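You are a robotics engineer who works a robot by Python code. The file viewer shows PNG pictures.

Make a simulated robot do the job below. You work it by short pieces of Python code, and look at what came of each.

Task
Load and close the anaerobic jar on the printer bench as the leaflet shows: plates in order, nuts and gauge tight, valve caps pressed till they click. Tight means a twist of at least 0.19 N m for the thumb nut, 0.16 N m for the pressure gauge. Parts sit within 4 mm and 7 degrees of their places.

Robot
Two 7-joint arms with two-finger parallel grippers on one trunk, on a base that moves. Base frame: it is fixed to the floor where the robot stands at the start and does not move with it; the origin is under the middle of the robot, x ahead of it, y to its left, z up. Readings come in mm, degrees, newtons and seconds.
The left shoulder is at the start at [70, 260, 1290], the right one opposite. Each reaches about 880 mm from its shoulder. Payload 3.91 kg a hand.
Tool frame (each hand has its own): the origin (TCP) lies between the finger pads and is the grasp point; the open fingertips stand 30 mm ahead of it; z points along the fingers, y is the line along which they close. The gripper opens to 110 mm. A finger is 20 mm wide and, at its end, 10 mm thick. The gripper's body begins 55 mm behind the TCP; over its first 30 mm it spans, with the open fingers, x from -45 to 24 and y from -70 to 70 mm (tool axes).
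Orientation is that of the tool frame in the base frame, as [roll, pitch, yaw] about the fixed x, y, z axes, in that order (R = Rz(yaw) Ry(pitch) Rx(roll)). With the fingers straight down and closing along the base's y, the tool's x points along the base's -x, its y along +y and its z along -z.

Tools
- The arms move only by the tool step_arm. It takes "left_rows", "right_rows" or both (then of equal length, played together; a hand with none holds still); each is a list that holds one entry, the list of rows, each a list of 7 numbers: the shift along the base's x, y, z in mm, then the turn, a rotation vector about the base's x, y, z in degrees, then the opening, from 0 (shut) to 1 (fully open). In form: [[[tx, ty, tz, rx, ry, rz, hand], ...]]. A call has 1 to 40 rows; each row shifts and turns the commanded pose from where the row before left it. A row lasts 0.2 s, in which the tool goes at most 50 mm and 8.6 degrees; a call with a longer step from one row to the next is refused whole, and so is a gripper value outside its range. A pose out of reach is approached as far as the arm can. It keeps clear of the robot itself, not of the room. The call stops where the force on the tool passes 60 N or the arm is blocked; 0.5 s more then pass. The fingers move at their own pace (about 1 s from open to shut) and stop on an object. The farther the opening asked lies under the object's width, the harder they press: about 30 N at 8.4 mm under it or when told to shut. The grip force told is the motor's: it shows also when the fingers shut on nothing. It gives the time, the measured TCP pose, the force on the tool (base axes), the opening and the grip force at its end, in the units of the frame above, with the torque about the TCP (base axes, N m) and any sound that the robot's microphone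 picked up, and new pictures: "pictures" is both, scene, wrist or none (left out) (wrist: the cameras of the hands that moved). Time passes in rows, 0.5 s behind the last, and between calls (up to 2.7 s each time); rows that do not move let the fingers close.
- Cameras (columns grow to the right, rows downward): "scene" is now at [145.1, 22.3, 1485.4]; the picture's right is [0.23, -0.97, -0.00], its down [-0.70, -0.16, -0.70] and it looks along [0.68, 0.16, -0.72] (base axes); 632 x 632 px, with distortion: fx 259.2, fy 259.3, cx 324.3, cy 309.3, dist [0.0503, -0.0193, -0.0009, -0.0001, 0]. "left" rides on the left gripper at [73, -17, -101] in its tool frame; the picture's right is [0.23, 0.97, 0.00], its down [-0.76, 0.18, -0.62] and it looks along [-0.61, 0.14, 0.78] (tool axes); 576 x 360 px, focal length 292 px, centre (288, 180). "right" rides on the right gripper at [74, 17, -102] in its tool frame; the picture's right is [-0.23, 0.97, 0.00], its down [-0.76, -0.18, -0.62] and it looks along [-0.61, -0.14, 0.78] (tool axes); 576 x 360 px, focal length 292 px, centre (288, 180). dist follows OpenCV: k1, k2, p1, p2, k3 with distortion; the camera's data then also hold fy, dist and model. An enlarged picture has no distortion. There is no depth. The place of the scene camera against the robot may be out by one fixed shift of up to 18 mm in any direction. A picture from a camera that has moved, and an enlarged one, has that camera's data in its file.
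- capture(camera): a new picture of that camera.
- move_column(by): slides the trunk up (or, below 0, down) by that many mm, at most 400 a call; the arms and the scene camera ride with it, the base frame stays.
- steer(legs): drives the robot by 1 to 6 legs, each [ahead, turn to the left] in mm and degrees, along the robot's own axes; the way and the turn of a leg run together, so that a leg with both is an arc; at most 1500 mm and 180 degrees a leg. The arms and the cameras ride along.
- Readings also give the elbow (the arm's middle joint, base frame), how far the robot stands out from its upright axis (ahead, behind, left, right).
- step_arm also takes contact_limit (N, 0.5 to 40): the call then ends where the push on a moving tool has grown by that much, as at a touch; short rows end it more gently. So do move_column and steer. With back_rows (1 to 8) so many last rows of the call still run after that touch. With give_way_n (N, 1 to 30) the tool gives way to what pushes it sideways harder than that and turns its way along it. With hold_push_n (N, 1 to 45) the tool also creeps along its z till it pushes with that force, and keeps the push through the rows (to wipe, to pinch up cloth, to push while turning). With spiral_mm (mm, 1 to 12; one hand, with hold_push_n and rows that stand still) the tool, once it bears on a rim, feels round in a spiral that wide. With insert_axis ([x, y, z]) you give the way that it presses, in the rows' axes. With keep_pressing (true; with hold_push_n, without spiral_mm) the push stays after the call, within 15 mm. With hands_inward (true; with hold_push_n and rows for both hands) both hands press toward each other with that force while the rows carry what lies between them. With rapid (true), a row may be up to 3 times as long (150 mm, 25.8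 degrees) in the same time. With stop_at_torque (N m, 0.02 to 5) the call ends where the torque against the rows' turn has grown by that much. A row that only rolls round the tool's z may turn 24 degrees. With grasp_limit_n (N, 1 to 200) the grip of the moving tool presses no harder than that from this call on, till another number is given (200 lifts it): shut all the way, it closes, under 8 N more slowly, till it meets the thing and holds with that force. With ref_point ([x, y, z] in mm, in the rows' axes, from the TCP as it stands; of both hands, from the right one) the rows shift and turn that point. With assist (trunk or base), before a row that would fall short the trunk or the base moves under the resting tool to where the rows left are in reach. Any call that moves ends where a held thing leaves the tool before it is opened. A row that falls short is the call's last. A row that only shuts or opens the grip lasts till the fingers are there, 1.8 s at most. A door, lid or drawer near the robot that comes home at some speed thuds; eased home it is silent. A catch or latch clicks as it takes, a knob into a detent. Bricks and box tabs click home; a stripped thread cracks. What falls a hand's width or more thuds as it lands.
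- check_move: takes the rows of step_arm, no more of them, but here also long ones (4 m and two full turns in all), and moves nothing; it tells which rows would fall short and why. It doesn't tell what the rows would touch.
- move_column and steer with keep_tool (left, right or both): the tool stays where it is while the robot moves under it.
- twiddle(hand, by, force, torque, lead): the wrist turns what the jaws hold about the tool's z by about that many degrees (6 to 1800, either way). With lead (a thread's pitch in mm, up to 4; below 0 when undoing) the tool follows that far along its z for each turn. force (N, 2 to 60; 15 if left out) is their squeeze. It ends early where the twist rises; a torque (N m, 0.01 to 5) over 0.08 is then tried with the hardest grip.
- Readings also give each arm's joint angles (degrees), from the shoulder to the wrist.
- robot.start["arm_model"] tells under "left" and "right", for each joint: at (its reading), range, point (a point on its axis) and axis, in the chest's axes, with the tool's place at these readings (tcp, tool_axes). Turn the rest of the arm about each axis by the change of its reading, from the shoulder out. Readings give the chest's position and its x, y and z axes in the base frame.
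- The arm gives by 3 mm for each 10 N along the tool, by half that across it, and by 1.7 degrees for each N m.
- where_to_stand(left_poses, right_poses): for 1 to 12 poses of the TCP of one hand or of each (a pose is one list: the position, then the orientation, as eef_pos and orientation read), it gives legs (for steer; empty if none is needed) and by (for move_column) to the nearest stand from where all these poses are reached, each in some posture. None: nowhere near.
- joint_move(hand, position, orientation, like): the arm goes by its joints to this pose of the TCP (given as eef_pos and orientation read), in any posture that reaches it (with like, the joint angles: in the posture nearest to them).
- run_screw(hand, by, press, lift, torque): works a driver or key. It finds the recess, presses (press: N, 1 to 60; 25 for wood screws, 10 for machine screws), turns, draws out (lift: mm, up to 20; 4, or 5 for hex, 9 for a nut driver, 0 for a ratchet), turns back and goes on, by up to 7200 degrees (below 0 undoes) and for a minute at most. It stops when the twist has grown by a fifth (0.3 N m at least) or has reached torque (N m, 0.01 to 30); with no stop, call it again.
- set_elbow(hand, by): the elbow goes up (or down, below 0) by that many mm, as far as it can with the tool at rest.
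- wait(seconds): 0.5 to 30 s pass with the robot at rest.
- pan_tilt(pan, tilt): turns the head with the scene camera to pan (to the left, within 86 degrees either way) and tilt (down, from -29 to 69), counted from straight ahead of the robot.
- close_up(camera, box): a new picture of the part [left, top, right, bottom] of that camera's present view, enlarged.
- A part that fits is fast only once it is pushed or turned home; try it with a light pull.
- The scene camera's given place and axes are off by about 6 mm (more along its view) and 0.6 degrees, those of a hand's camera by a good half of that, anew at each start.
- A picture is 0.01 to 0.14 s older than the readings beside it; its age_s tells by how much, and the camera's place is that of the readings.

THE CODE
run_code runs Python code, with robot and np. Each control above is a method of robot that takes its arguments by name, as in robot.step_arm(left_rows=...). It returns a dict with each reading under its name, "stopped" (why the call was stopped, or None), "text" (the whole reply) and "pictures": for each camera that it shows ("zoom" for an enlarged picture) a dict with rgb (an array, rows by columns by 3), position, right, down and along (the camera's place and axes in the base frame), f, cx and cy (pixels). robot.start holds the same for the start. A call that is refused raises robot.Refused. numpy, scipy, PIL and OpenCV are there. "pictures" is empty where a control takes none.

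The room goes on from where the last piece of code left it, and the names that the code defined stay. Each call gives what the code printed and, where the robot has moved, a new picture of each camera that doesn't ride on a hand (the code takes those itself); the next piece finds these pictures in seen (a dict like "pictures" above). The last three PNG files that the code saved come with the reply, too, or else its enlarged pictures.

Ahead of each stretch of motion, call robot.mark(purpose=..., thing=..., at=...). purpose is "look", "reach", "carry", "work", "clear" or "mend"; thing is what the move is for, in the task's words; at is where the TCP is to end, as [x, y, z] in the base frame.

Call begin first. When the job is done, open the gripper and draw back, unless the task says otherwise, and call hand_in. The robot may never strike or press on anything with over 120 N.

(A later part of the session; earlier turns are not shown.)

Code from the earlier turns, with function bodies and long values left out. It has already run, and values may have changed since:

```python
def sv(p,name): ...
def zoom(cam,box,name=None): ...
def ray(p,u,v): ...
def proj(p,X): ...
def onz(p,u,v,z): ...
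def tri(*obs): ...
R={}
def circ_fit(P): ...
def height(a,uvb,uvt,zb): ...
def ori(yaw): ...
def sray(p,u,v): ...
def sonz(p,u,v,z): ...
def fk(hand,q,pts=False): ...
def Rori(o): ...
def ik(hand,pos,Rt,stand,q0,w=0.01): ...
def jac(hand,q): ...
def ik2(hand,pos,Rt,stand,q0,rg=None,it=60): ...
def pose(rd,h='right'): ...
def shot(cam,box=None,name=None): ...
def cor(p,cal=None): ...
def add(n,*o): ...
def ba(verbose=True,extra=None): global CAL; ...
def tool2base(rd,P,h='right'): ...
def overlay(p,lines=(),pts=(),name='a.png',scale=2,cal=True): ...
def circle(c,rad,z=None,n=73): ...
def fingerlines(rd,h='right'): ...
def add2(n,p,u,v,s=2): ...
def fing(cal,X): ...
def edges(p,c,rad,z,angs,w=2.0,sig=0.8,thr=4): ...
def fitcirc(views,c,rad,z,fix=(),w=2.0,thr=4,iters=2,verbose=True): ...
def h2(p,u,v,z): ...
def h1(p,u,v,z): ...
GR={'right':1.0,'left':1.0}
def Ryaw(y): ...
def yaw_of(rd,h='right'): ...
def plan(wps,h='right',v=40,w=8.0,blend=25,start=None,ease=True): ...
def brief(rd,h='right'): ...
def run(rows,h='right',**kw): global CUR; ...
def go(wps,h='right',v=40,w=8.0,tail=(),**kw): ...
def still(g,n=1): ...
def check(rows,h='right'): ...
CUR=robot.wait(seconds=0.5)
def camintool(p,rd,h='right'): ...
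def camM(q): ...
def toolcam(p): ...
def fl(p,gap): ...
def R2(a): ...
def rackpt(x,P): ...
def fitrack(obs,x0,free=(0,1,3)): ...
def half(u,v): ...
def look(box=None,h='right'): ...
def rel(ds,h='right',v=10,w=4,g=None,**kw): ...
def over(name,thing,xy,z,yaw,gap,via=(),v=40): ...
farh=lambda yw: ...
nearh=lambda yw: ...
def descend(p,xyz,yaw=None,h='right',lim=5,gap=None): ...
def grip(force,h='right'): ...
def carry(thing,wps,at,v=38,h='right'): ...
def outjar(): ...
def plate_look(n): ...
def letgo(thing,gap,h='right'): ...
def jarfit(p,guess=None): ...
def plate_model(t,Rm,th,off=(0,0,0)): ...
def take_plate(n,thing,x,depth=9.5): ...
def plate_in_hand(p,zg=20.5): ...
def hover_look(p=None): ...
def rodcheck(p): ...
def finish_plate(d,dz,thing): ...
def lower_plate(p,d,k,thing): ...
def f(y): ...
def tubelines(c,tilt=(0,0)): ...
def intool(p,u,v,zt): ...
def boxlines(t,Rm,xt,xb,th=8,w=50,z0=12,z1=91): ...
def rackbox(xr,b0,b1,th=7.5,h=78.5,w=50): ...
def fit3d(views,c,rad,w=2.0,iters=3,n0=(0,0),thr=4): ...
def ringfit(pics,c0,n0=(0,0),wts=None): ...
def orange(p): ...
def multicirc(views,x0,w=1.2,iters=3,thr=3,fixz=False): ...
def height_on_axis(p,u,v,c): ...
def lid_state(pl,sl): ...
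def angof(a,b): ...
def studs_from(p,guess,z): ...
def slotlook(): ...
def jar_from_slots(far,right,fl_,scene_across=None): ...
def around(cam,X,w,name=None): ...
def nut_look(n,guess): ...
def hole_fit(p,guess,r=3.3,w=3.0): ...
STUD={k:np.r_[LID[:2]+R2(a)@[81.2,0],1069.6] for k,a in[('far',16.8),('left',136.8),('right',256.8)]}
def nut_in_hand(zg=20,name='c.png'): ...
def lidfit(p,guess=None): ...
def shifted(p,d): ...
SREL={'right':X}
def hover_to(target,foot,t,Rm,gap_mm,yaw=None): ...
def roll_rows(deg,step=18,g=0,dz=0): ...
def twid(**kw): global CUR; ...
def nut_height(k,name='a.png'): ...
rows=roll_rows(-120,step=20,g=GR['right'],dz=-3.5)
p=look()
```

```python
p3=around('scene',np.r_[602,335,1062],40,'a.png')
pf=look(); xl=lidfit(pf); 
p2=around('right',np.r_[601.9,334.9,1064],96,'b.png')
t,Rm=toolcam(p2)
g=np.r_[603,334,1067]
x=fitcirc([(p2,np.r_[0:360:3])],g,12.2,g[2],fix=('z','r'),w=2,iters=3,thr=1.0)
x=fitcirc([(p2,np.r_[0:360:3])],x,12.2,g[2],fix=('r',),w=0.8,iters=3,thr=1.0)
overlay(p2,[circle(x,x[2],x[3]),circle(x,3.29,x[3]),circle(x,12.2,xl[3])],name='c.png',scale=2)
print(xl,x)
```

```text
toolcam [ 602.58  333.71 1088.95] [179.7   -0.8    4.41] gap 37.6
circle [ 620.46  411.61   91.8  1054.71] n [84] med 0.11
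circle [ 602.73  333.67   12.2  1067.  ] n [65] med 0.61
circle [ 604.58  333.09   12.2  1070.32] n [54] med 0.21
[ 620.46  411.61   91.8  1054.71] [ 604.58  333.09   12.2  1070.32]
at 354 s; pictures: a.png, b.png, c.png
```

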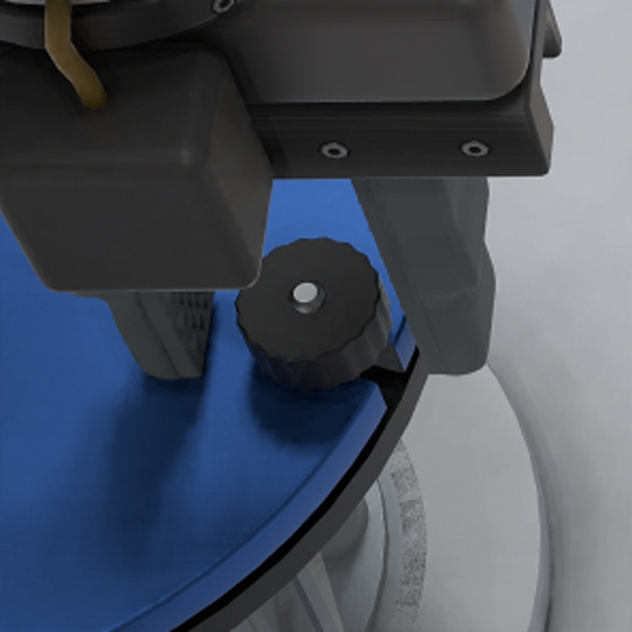

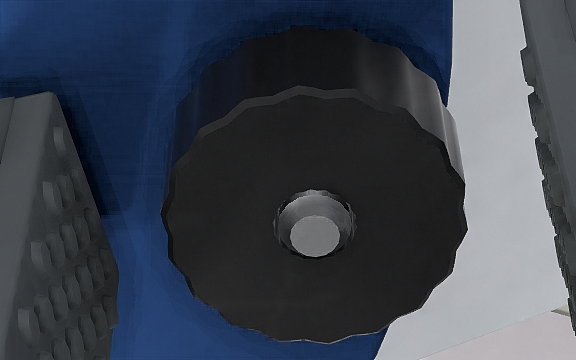

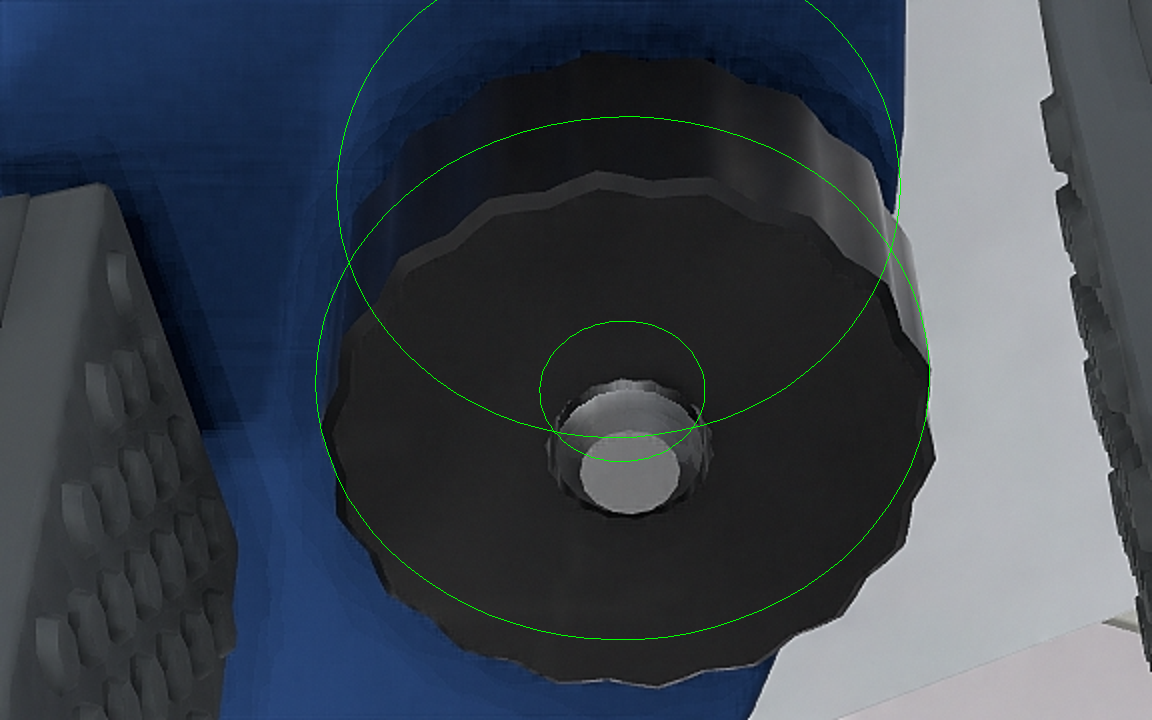

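```python
q=cor(p2)
for z in (1064,1066,1068,1070,1072):
    a=h1(p2,322/2,432/2,z) if False else None
    o,d=ray(q,322/2,432/2); A=o+d*(z-o[2])/d[2]
    o,d=ray(q,935/2,457/2); B=o+d*(z-o[2])/d[2]
    o,d=ray(q,629/2,447/2); C=o+d*(z-o[2])/d[2]
    o,d=ray(q,630/2,472/2); T=o+d*(z-o[2])/d[2]
    print(z,'dia',np.linalg.norm(A-B).round(2),'bore',C.round(2),'rel lid',(C[:2]-xl[:2]).round(2), 'tip',(T[:2]-xl[:2]).round(2))
print(SREL)
print(height_on_axis(p2,629/2,447/2,xl[:2]+SREL['right'][:2]), height_on_axis(p2,630/2,472/2,xl[:2]+SREL['right'][:2]))
pl=shot('left',name='a.png')
```

```text
1064 dia 26.03 bore [ 597.88  333.68 1064.  ] rel lid [-22.58 -77.93] tip [-23.84 -77.79]
1066 dia 25.62 bore [ 599.17  333.53 1066.  ] rel lid [-21.29 -78.09] tip [-22.53 -77.95]
1068 dia 25.2 bore [ 600.46  333.37 1068.  ] rel lid [-20.   -78.25] tip [-21.22 -78.11]
1070 dia 24.78 bore [ 601.75  333.21 1070.  ] rel lid [-18.71 -78.41] tip [-19.91 -78.27]
1072 dia 24.37 bore [ 603.04  333.05 1072.  ] rel lid [-17.42 -78.56] tip [-18.6  -78.44]
{'right': array([-18.26, -79.21,  15.8 ])}
[ 602.29  333.14 1070.85] [ 602.29  333.13 1072.66]
at 354 s; pictures: a.png
```

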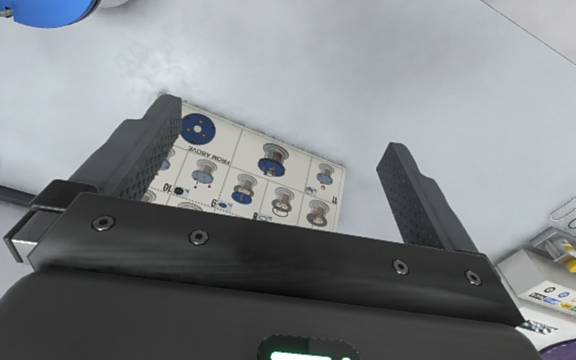

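```python
twid(by=720,force=15,torque=0.26,lead=1)
pf=look(); xl=lidfit(pf); p2=around('right',np.r_[601.9,334.9,1066],128,'b.png'); p3=around('scene',np.r_[620,400,1060],130,'a.png')
```

```text
t=391.3 right: pos [601.7, 335.2, 1087.8] ori [-179.5, 0.2, -81.0] F [0.1, 1.1, -0.3] T [0.02, -0.02, -0.04] gap 37.7 gf 0.1 q [88.6, 4.4, -97.5, 100.1, -82.9, -3.2, 115.8] stopped: the twist at the wrist rose to the torque asked for
   > stops so far: 1, the hardest at 65 N
   > fingers rolled: 440.0
   > strokes: 5
   > stopped: the twist at the wrist rose to the torque asked for
toolcam [ 602.7   336.1  1089.12] [-179.6     0.1   -81.12] gap 37.7
circle [ 621.51  412.16   91.8  1054.78] n [63] med 0.39
at 391 s; pictures: scene, b.png, a.png
```

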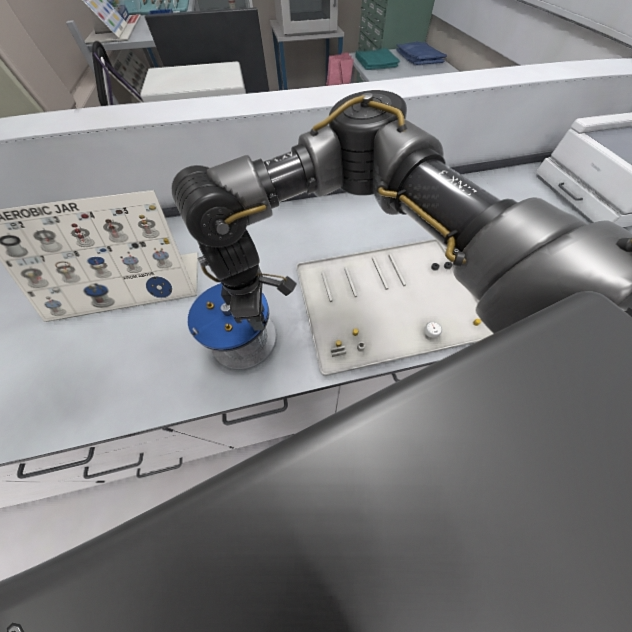

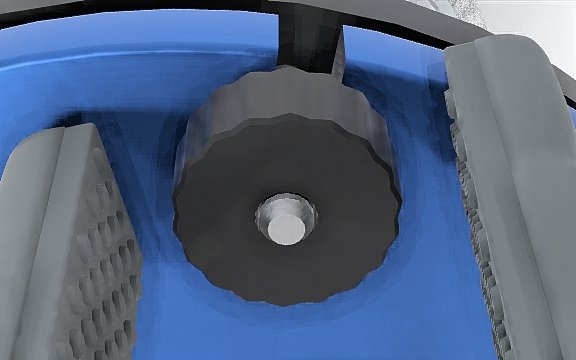

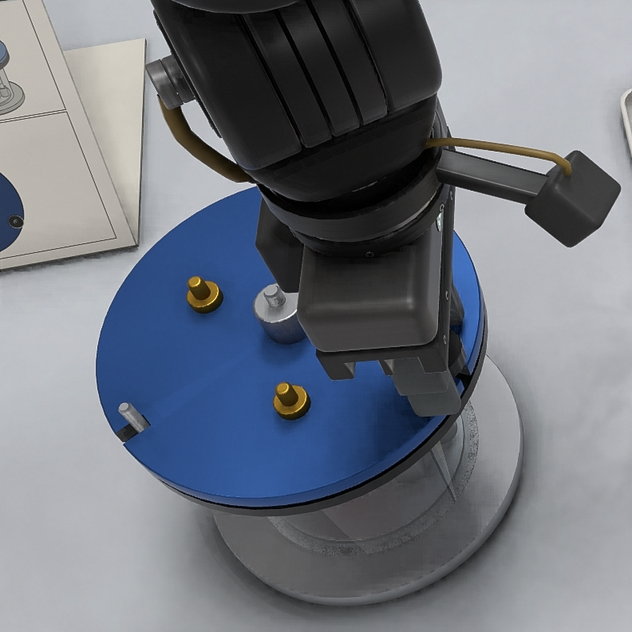

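```python
print([k for k in R.keys()])
p=around('scene',np.r_[929,-187,910],60,'a.png')
t,Rm=toolcam(shot('right'))
for yw in (280,320,100+360):
    rows=plan([([602,335,1135],yw if False else None,40),([760,90,1120],(279+yw)/2,40),([925,-166,985],yw,40)],v=40,start=(t,Rm))
    print(yw,len(rows),robot.check_move(right_rows=[rows[:40]])['text'])
```

```text
['t', 'top', 'a', 'b', 'c', 'p1', 'p1a', 'f1', 'f2', 'p1b', 'g1', 'g1a', 'g2', 'g3', 'g4', 'j1', 'j2', 'j3', 'red2', 'pl1', 'red3', 'red1', 'red1_full', 'brownM', 'brownL', 'yelF', 'yelN', 'yelN_full', 'tp1', 'nutC1', 'caps1', 'tp2', 'flip', 'tube', 'tube2', 'tube3', 'pack', 'pack2', 'pack3', 'pack3b', 'pack4', 'ring', 'lid', 'lidz', 'lid2', 'nutC']
280 19 every row is in reach
320 19 every row is in reach
460 26 every row is in reach
at 391 s; pictures: scene, a.png
```

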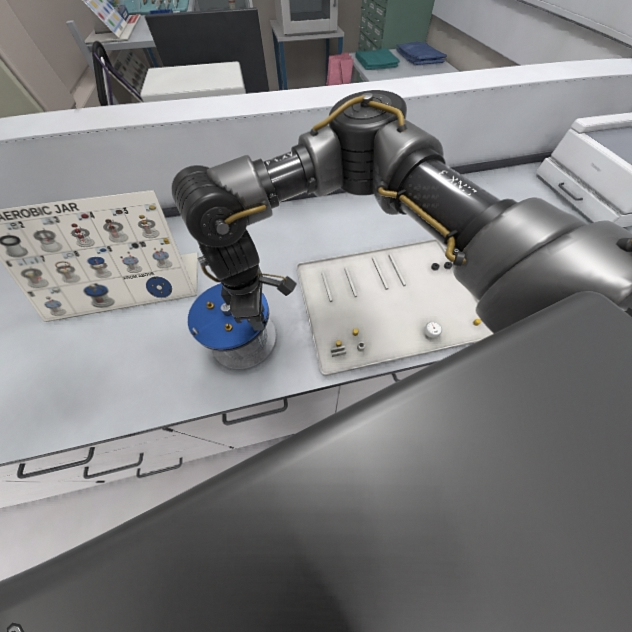

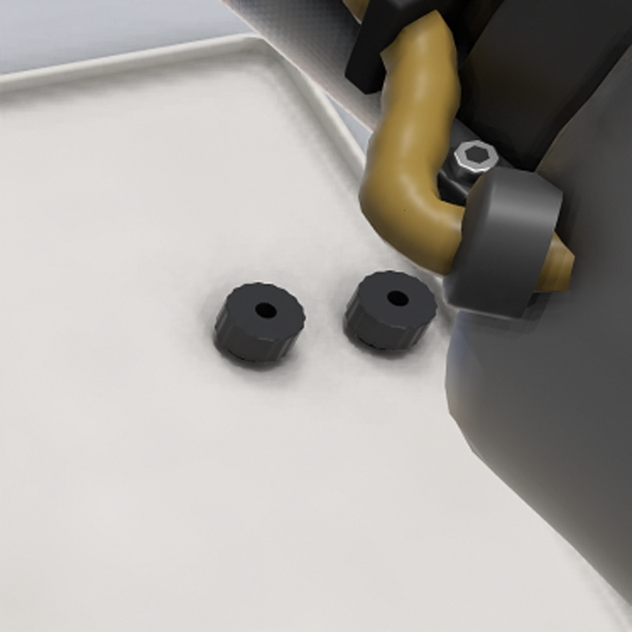

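```python
ok=over('nutA','thumb nut',(925,-166),978,282,44,via=[([602,335,1132],None,40),([640,280,1140],280,42),([900,-125,1030],282,44)],v=42)
xh,xo=nut_look('nutA',np.r_[925,-166,918.3]); print(xh,xo); p=look(); sv(p,'b.png')
```

```text
t=395.4 right: pos [923.8, -166.4, 977.7] ori [-179.7, -0.3, -77.5] F [0.0, -0.1, 0.2] T [0.0, 0.01, 0.02] gap 42.6 gf 0.0 q [84.9, 57.9, -123.0, 61.0, -55.2, 14.2, 25.1] stopped: None
   > right joints allow a turn about the tool's z of: [160.0, -210.0]
   > stops so far: 1, the hardest at 65 N
circle [ 921.78 -164.2     3.4   918.3 ] n [60] med 0.09
circle [ 921.78 -164.2     3.32  918.3 ] n [60] med 0.04
circle [ 921.82 -164.55   12.27  918.3 ] n [90] med 0.12
[ 921.78 -164.2     3.32  918.3 ] [ 921.82 -164.55   12.27  918.3 ]
toolcam [ 925.49 -166.15  976.99] [-179.92   -0.39  -77.57] gap 42.6
at 395 s; pictures: scene, a.png, b.png
```

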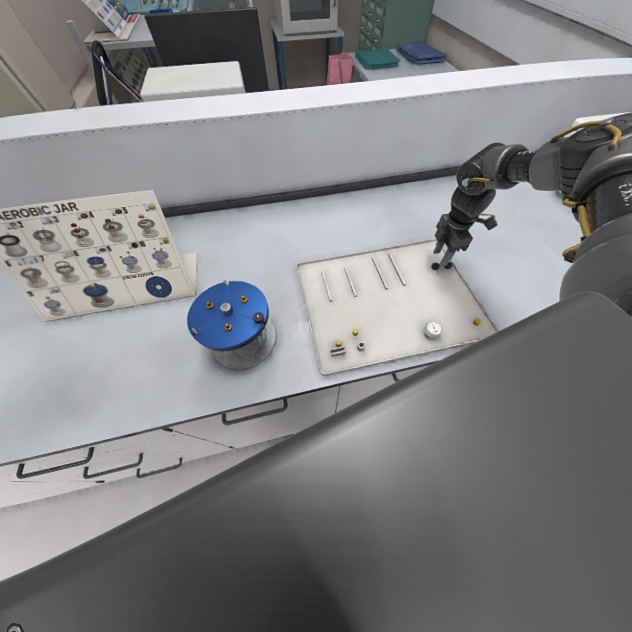

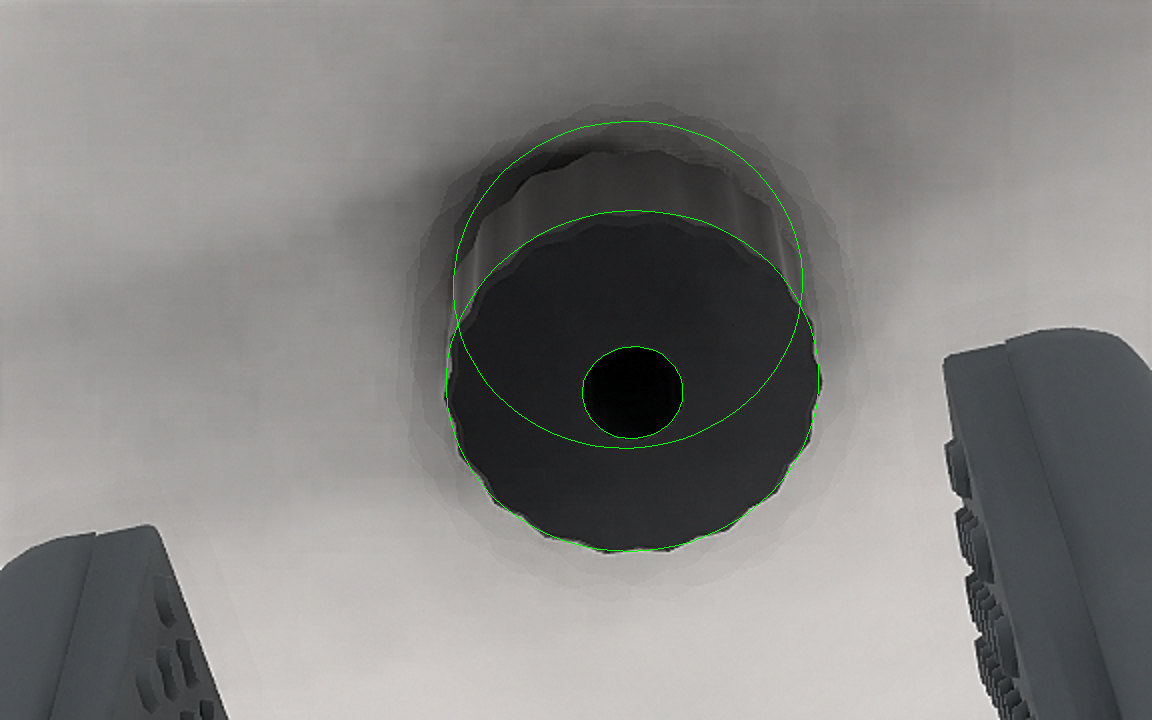

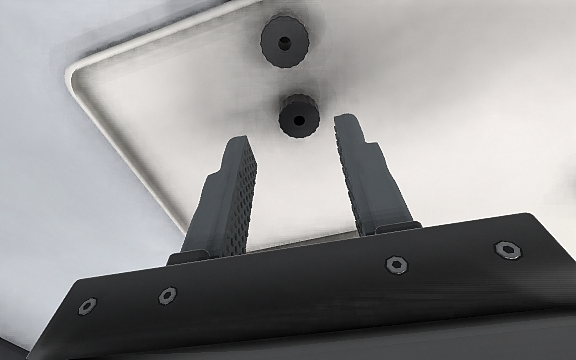

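```python
pj=around('scene',np.r_[620,410,1060],110,'c.png'); R['jar_after_nut1']=pj
gB=h1(p,285,43,918.3) if False else None
o,d=ray(cor(p),285,43); gB=o+d*(918.3-o[2])/d[2]; print('nutB',gB)
pb=around('right',gB,128); xb=hole_fit(pb,gB); NUTB=xb[[0,1,3]]; print(NUTB)
descend(R['nutA'],[xh[0],xh[1],939.0],282,gap=38)
e=nut_in_hand(20,'b.png'); look()
```

```text
nutB [ 929.28 -207.14  918.3 ]
circle [ 929.44 -206.82    3.31  918.3 ] n [60] med 0.04
[ 929.44 -206.82  918.3 ]
t=397.7 right: pos [919.8, -163.3, 939.7] ori [-179.6, 0.1, -78.1] F [0.2, 0.7, 0.6] T [0.02, 0.02, -0.03] gap 37.8 gf 0.1 q [78.9, 56.0, -121.7, 57.8, -50.7, 14.8, 26.1] stopped: None
   > right joints allow a turn about the tool's z of: [170.0, -210.0]
   > stops so far: 1, the hardest at 65 N
circle [ 921.98 -164.12    3.29  918.49] n [60] med 0.04
nut in tool [ 1.61 -1.5  20.14]
toolcam [ 920.11 -162.83  938.49] [-179.77    0.12  -78.13] gap 37.8
at 398 s; pictures: scene, c.png, b.png
```

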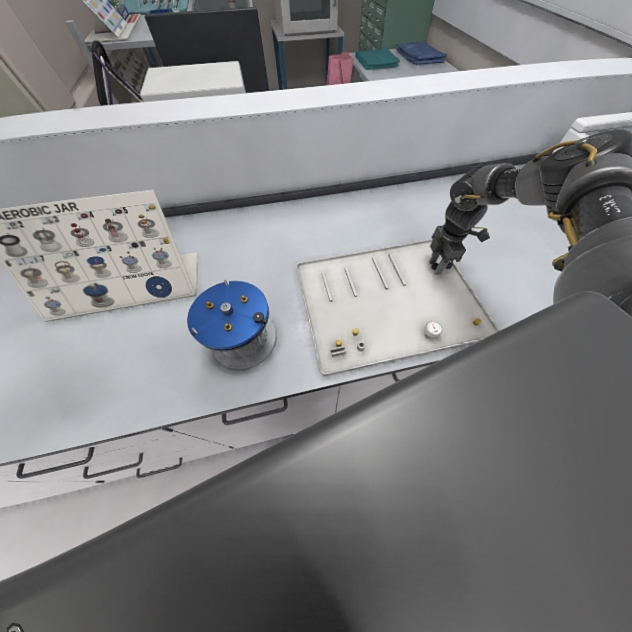

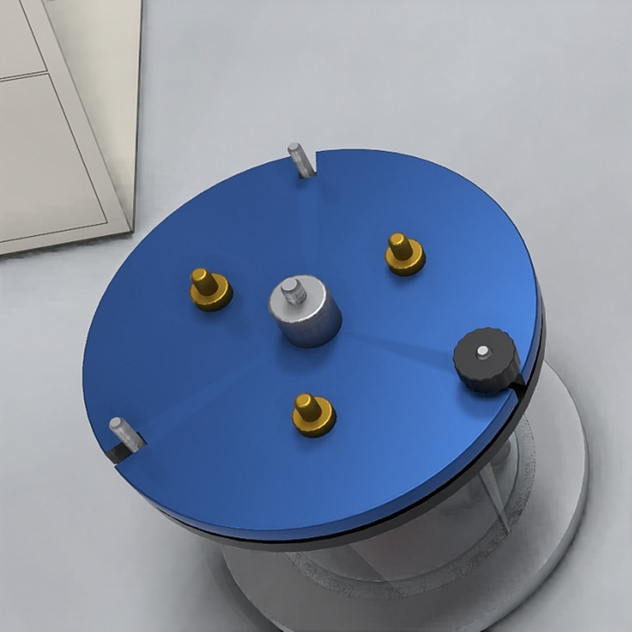

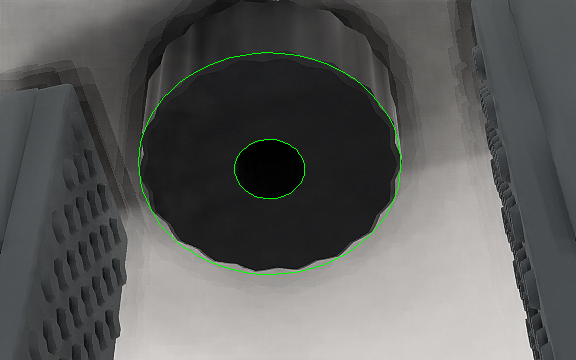

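```python
g=GR['right']
run([[1.8,-1.3,-0.6,0,0,0,g],[0,0,0,0,0,0,g],[0,0,0,0,0,0,0],[0,0,0,0,0,0,0]],grasp_limit_n=20)
e=nut_in_hand(20,'b.png'); look()
t,Rm=toolcam(shot('right'))
for k,yw in (('far',440),('left',440),('far',400),('left',400)):
    S=np.array(STUD[k][:2])
    rows=plan([([921,-164,1000],None,0),([820,100,1160],(282+yw)/2,0),([S[0],S[1],1150],yw,0),([S[0],S[1],1095],yw,0)],v=40,start=(t,Rm))
    rows+= [[0,0,0,0,0,-20,0]]*8
    print(k,yw,len(rows),robot.check_move(right_rows=[rows[:40]])['text'])
```

```text
t=399.3 right: pos [922.0, -163.1, 938.1] ori [-179.7, 0.1, -78.1] F [-0.6, 0.2, -0.6] T [0.03, -0.03, -0.03] gap 24.0 gf 18.4 q [78.7, 55.7, -121.8, 56.7, -50.7, 15.4, 25.7] stopped: None
   > right joints allow a turn about the tool's z of: [170.0, -210.0]
   > stops so far: 1, the hardest at 65 N
circle [ 922.41 -164.62    3.32  918.59] n [60] med 0.04
nut in tool [ 0.35  0.16 18.84]
toolcam [ 922.49 -165.04  938.59] [-179.98    0.09  -78.09] gap 24.0
far 440 33 every row is in reach
left 440 34 every row is in reach
far 400 30 every row is in reach
left 400 32 every row is in reach
at 399 s; pictures: scene, b.png
```

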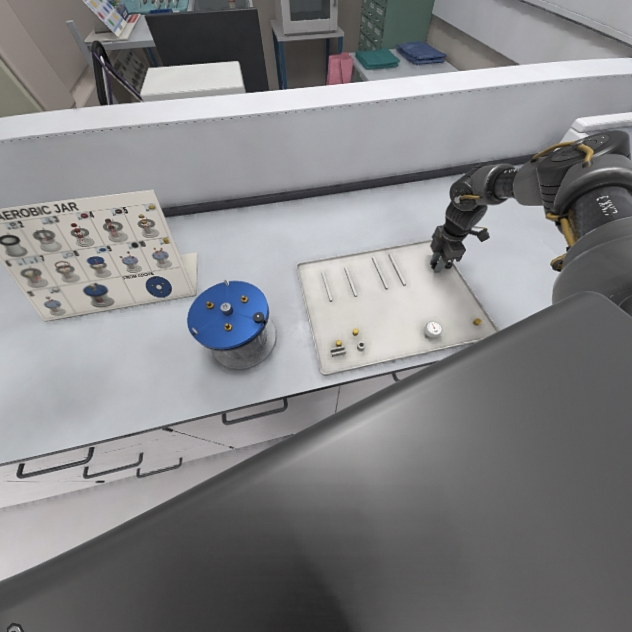

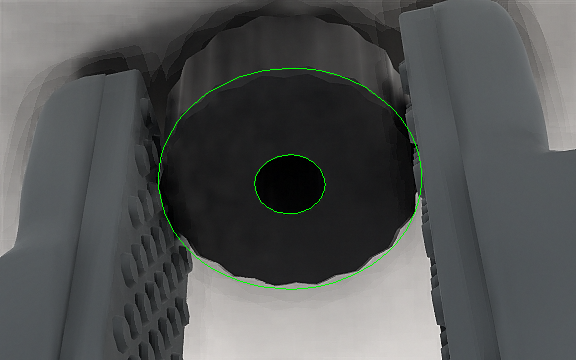

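```python
S=np.array(STUD['far'][:2])
ok=carry('thumb nut',[([921,-164,985],None,0),([850,0,1120],325,0),([730,360,1160],400,0),([S[0],S[1],1150],410,0)],at=[S[0],S[1],1095],v=42)
e=nut_in_hand(20,'c.png'); pf=look(); sv(pf,'a.png'); xl=lidfit(pf)
ps=around('right',np.r_[S,1068],96,'b.png')
```

```text
t=404.0 right: pos [694.9, 437.4, 1147.8] ori [180.0, -0.1, 49.9] F [-0.8, 1.0, 0.5] T [0.0, -0.05, 0.0] gap 24.0 gf 17.8 q [103.7, -10.6, -119.0, 62.1, -67.6, 26.3, -36.3] stopped: None
   > right joints allow a turn about the tool's z of: [220.0, -160.0]
   > stops so far: 1, the hardest at 65 N
circle [ 696.38  435.58    3.32 1128.01] n [60] med 0.02
nut in tool [ 0.35  0.16 18.83]
toolcam [ 696.6   435.87 1148.01] [179.95  -0.11  49.77] gap 24.0
circle [ 622.63  414.64   91.8  1054.17] n [115] med 0.39
at 404 s; pictures: scene, c.png, a.png, b.png
```

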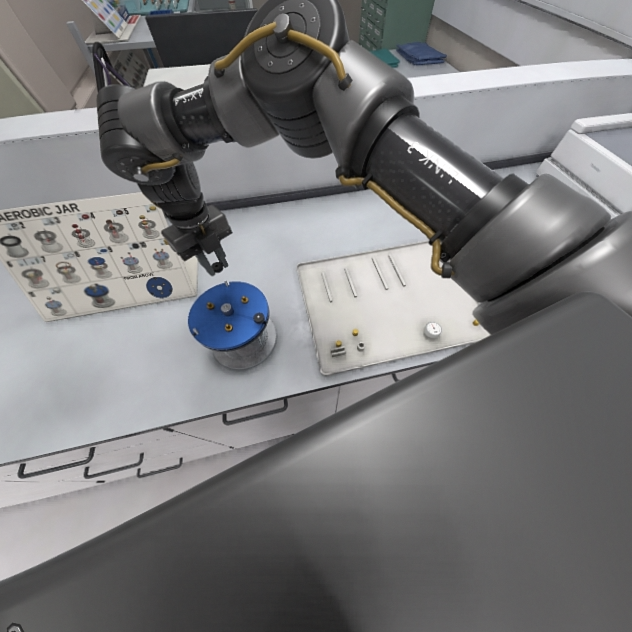

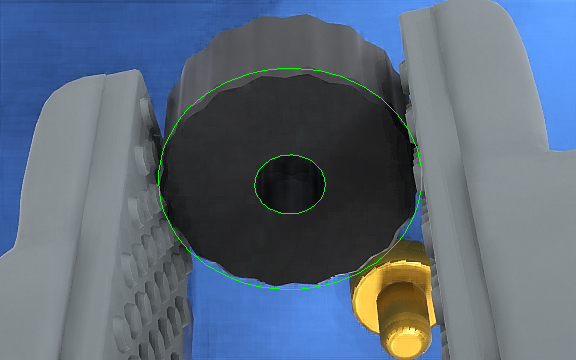

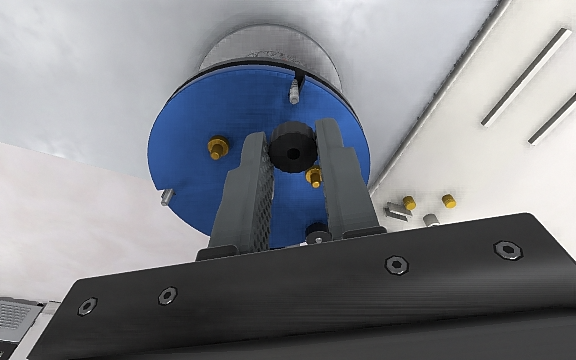

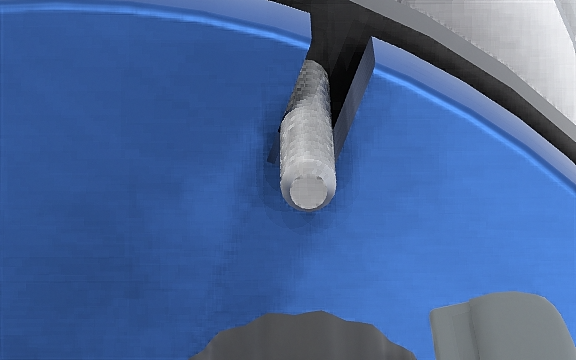

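```python
R['far1']=ps; R['far1_full']=pf
q=cor(ps)
for z in (1069,1070,1071,1072,1073):
    x=fitcirc([(ps,np.r_[0:360:8])],h1(ps,308,192,z) if False else (lambda o,d:o+d*(z-o[2])/d[2])(*ray(q,308,192)),1.9,z,fix=('z',),w=0.4,iters=2,thr=0.5,verbose=False)
    print(z,x, 'radius from lid centre',np.linalg.norm(x[:2]-xl[:2]))
pl=shot('left'); print(proj(cor(pl),np.r_[698,437,1072]),proj(cor(pl),np.r_[561,469,1072]))
pl2=shot('left',[0,0,128,80],'a.png')
psl=around('right',np.r_[561,469.5,1068],64,'b.png')
pn=around('right',np.r_[602,335,1068],64,'c.png')
```

```text
1069 [ 698.51  435.77    1.97 1069.  ] radius from lid centre 78.76382868899829
1070 [ 698.84  436.04    1.96 1070.  ] radius from lid centre 79.15724021217696
1071 [ 699.18  436.31    1.95 1071.  ] radius from lid centre 79.55190904623228
1072 [ 699.51  436.58    1.94 1072.  ] radius from lid centre 79.94689981289515
1073 [ 699.85  436.85    1.93 1073.  ] radius from lid centre 80.34143549374772
[[-11.12   7.98]] [[ 58.68 -92.25]]
at 404 s; pictures: a.png, b.png, c.png
```

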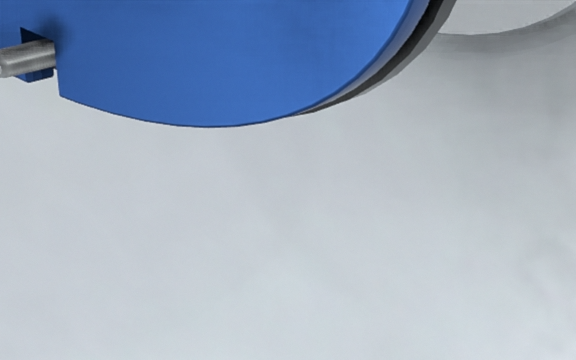

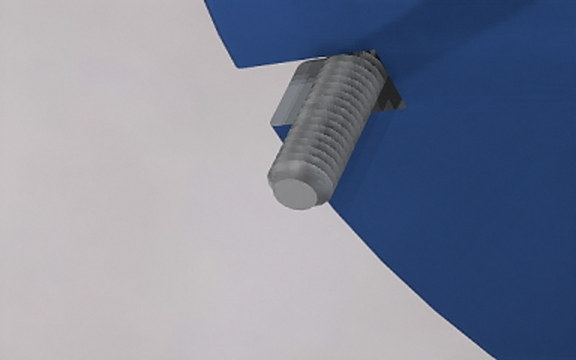

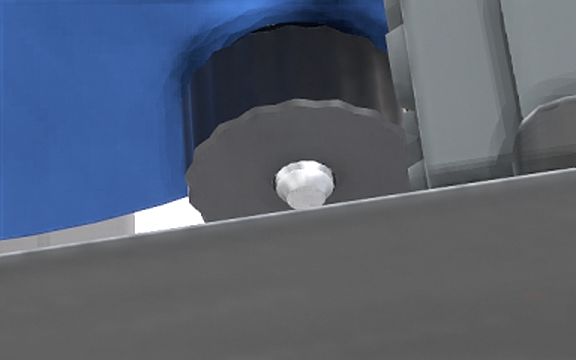

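```python
def rz(p,u,v,z):
    o,d=ray(cor(p),u,v); return o+d*(z-o[2])/d[2]
for z in (1069,1070,1071,1072,1073):
    A=rz(ps,308,192,z);B=rz(psl,295,194,z);C=rz(pn,307,200,z)
    c=(A+B+C)/3
    print(z,A,B,C,'sides',[round(np.linalg.norm(a-b),2) for a,b in((A,B),(B,C),(C,A))],'centre',c,'R',np.mean([np.linalg.norm(a-c) for a in (A,B,C)]).round(2))
# lid fit on zoomed pieces
views=[]
for ang in range(0,360,40):
    X=np.r_[xl[:2]+91.8*np.array([np.cos(np.radians(ang)),np.sin(np.radians(ang))]),xl[3]]
    views.append((around('right',X,128),np.arange(ang-20,ang+20,1.0)))
x=fitcirc(views,xl,91.8,xl[3],fix=('r',),w=1.0,iters=3)
overlay(pf,[circle(x,x[2],x[3])],name='a.png',scale=2)
```

```text
1069 [ 698.43  435.72 1069.  ] [ 560.82  468.45 1069.  ] [ 601.65  333.18 1069.  ] sides [np.float64(141.44), np.float64(141.3), np.float64(140.99)] centre [ 620.3   412.45 1069.  ] R 81.55
1070 [ 698.76  435.98 1070.  ] [ 561.93  468.53 1070.  ] [ 602.53  334.02 1070.  ] sides [np.float64(140.65), np.float64(140.5), np.float64(140.2)] centre [ 621.07  412.85 1070.  ] R 81.09
1071 [ 699.1   436.25 1071.  ] [ 563.03  468.62 1071.  ] [ 603.41  334.87 1071.  ] sides [np.float64(139.86), np.float64(139.71), np.float64(139.41)] centre [ 621.85  413.24 1071.  ] R 80.63
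1072 [ 699.43  436.52 1072.  ] [ 564.14  468.7  1072.  ] [ 604.29  335.71 1072.  ] sides [np.float64(139.06), np.float64(138.92), np.float64(138.62)] centre [ 622.62  413.64 1072.  ] R 80.17
1073 [ 699.77  436.79 1073.  ] [ 565.25  468.79 1073.  ] [ 605.17  336.55 1073.  ] sides [np.float64(138.27), np.float64(138.12), np.float64(137.83)] centre [ 623.39  414.04 1073.  ] R 79.72
circle [ 622.75  414.47   91.8  1054.8 ] n [37, 37, 14, 1, 38, 13, 26, 4, 33] med 0.3
at 404 s; pictures: a.png
```

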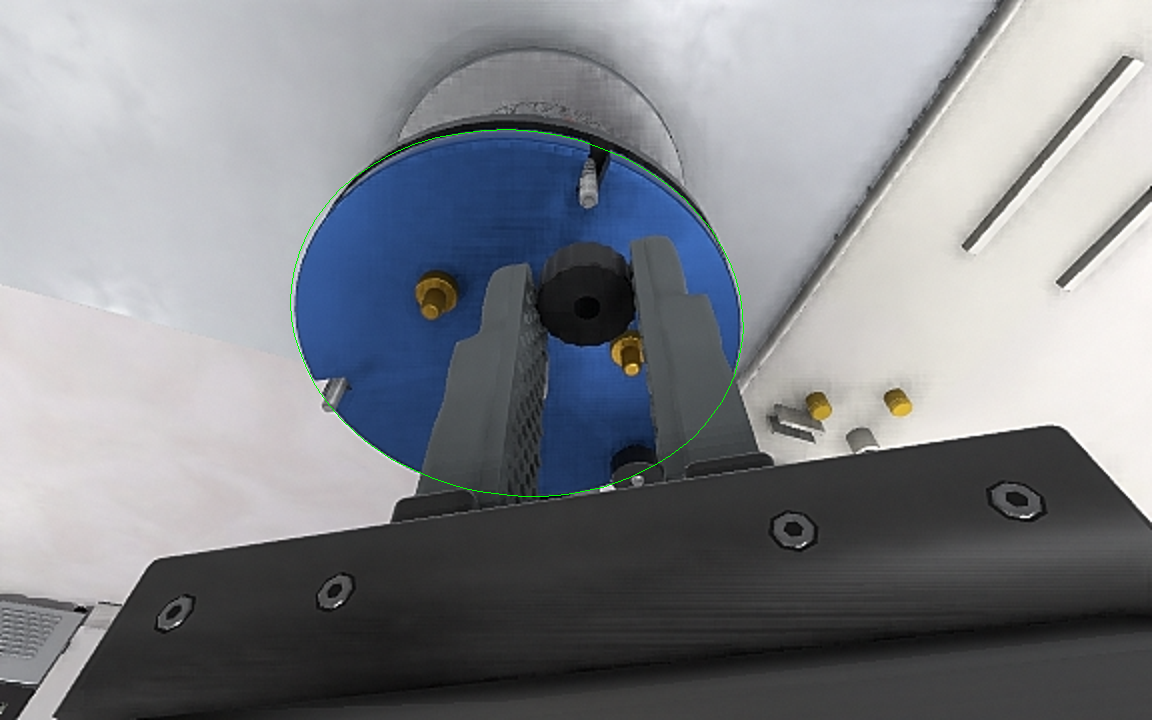

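```python
t,Rm=toolcam(pf)
SF=np.r_[699.55,436.6,1072.4]; SREL['far']=SF-xl[[0,1,3]]
SREL['left']=rz(psl,295,194,1072.4)-xl[[0,1,3]]; print(SREL)
NUT=e+[0,0,15]
# reference: valve tip at the left of the picture
gv=rz(pf,215,155,1070); pv=around('right',gv,64,'b.png'); R['v_far1']=pv
hover_to(SF,NUT,t,Rm,5.0)
pf2=look(); xl2=lidfit(pf2); sv(pf2,'a.png'); t,Rm=toolcam(pf2)
print('foot',t+Rm@NUT,'stud',xl2[[0,1,3]]+SREL['far'])
pv2=around('right',gv,64,'c.png')
```

```text
{'right': array([-18.26, -79.21,  15.8 ]), 'far': array([76.92, 21.96, 18.23]), 'left': array([-58.05,  54.1 ,  18.23])}
t=406.0 right: pos [699.9, 438.1, 1112.9] ori [-179.6, 0.2, 49.8] F [-0.2, 0.4, -0.4] T [0.01, 0.0, 0.01] gap 24.0 gf 17.5 q [99.7, -11.4, -121.1, 58.9, -65.5, 25.2, -37.6] stopped: None
   > right joints allow a turn about the tool's z of: [220.0, -150.0]
   > stops so far: 1, the hardest at 65 N
toolcam [ 700.91  437.96 1112.94] [-179.77    0.31   49.84] gap 24.0
circle [ 620.56  414.15   91.8  1054.13] n [105] med 0.21
foot [ 701.03  438.08 1079.1 ] stud [ 697.48  436.12 1072.36]
at 406 s; pictures: scene, b.png, a.png, c.png
```

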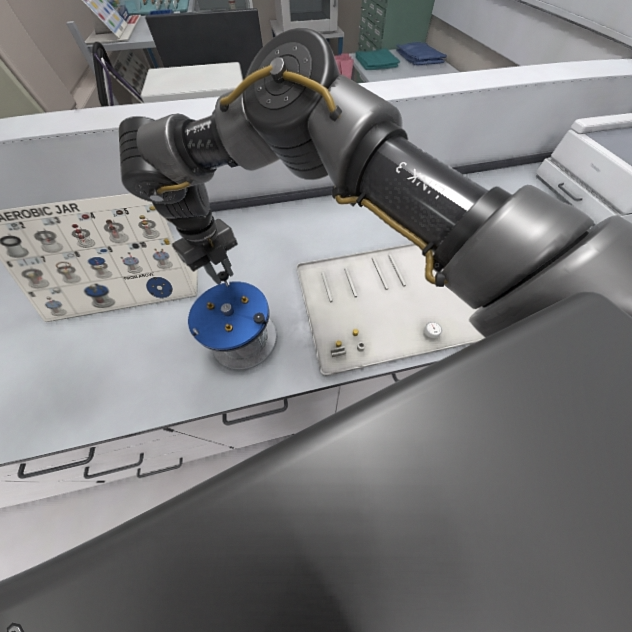

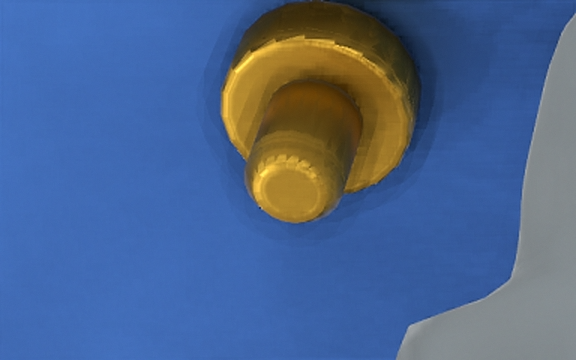

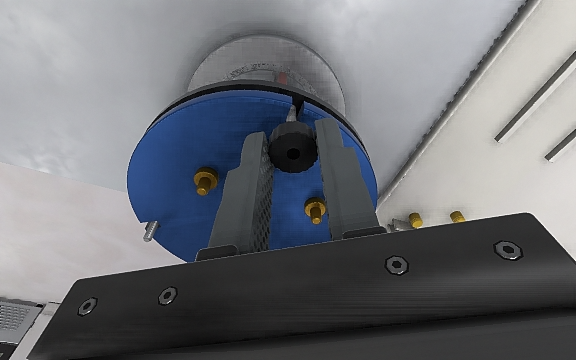

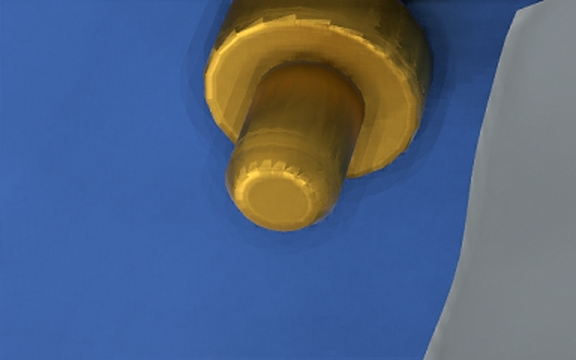

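```python
for z in (1070,1072,1074):
    a=rz(pv,288,190,z); b=rz(pv2,278,198,z); print(z,a,b,b-a)
psl2=around('right',np.r_[562,468.5,1072],64,'b.png')
ps2=around('right',np.r_[697.5,436,1056],64,'c.png')
S2=xl2[[0,1,3]]+SREL['far']
overlay(ps2,[circle(S2,3,1055),circle(S2,3,1060),circle(S2,3,1046)],name='c.png',scale=2)
overlay(ps,[circle(SF,3,1055),circle(SF,3,1060),circle(SF,3,1046),circle(SF,3,1071)],name='a.png',scale=2)
overlay(psl2,[circle(xl2[[0,1,3]]+SREL['left'],1.95,1072.36)],name='b.png',scale=2)
```

```text
1070 [ 630.76  456.91 1070.  ] [ 629.51  457.78 1070.  ] [-1.25  0.87  0.  ]
1072 [ 632.2   457.21 1072.  ] [ 631.4   458.18 1072.  ] [-0.79  0.97  0.  ]
1074 [ 633.63  457.51 1074.  ] [ 633.29  458.57 1074.  ] [-0.34  1.07  0.  ]
at 406 s; pictures: c.png, a.png, b.png
```

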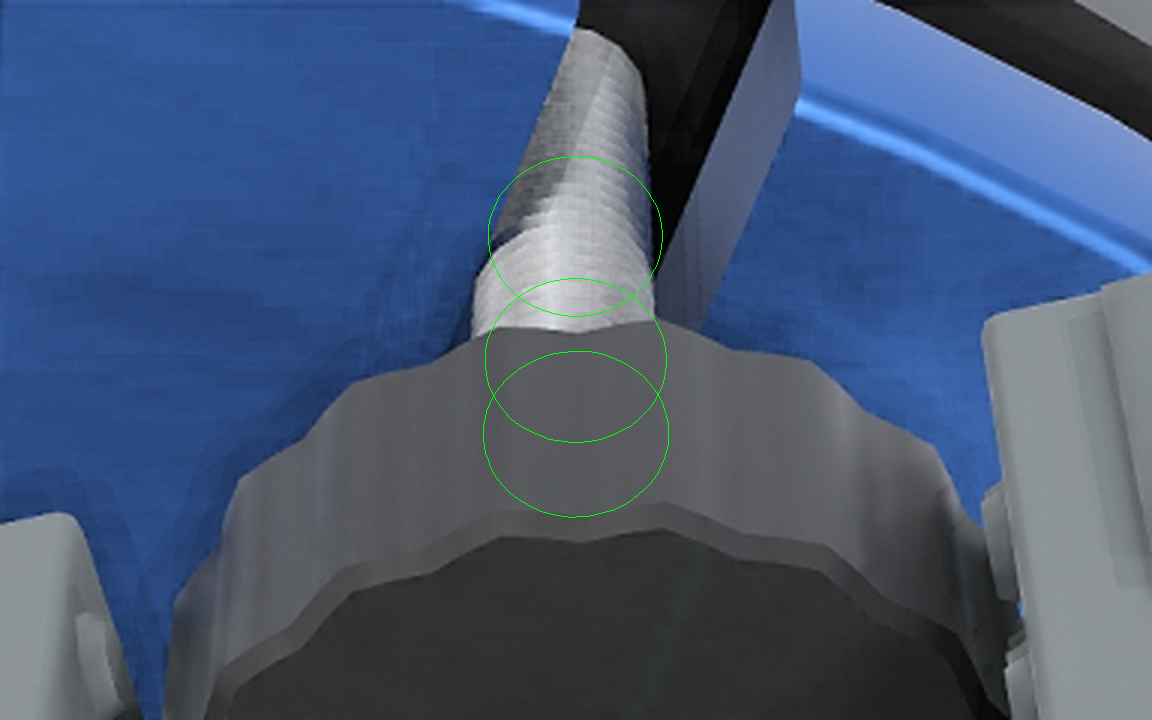

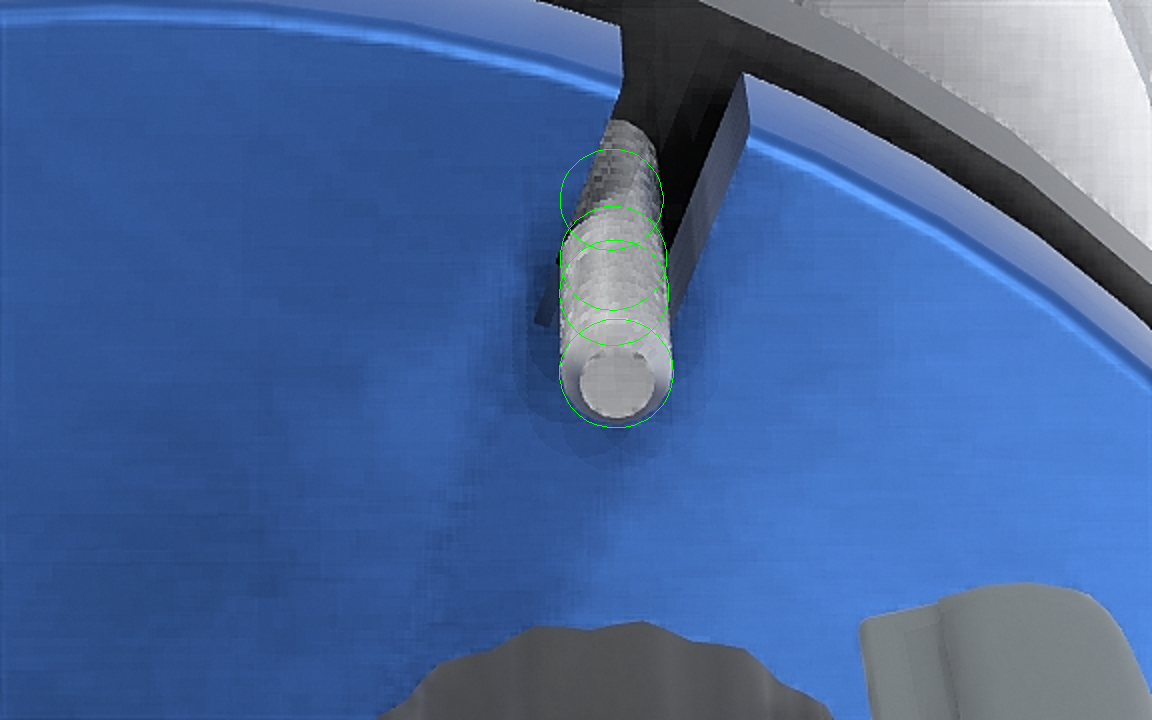

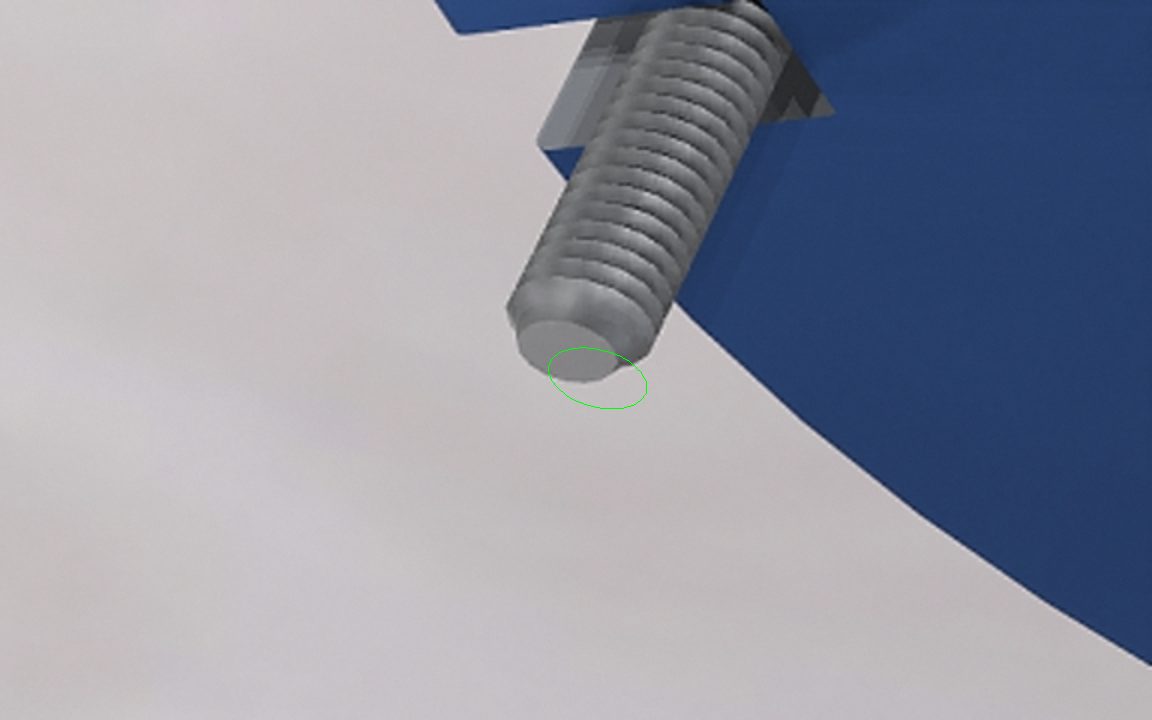

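```python
from scipy.optimize import least_squares
def shift_fit(feats,verbose=True):
    """feats: (p1,u1,v1,z,p2,u2,v2). Returns d: where things seem in view 2 minus where they seemed in view 1"""
    X=[rz(f[0],f[1],f[2],f[3]) for f in feats]
    def res(d):
        r=[]
        for f,x in zip(feats,X):
            o,dd=ray(cor(f[4]),f[5],f[6]); dd=dd/np.linalg.norm(dd); w=x+d-o; r+=list(w-(w@dd)*dd)
        return np.array(r)
    s=least_squares(res,np.zeros(3))
    if verbose: print('shift',s.x,'res',np.linalg.norm(s.fun.reshape(-1,3),axis=1))
    return s.x
feats=[(psl,295,194,1072.4,psl2,567/2,351/2),(pv,288,190,1072.4,pv2,278,198),(ps,750/2,130/2,1054.8,ps2,801/2,93/2),(psl,238,68,1055,psl2,458/2,35/2),(psl,404,106,1055.5,psl2,834/2,113/2),(ps,618/2,119/2,1040,ps2,583/2,28/2)]
d=shift_fit(feats)
S2=SF+d; foot=t+Rm@NUT; print(S2,foot,S2-foot)
overlay(ps2,[circle(S2,3,1055+d[2]),circle(S2,3,1060+d[2]),circle(S2,3,1046+d[2])],name='c.png',scale=2)
```

```text
shift [-0.19  1.16  0.67] res [0.06 0.1  0.19 0.16 0.18 0.1 ]
[ 699.36  437.76 1073.07] [ 701.03  438.08 1079.1 ] [-1.67 -0.31 -6.03]
at 406 s; pictures: c.png
```

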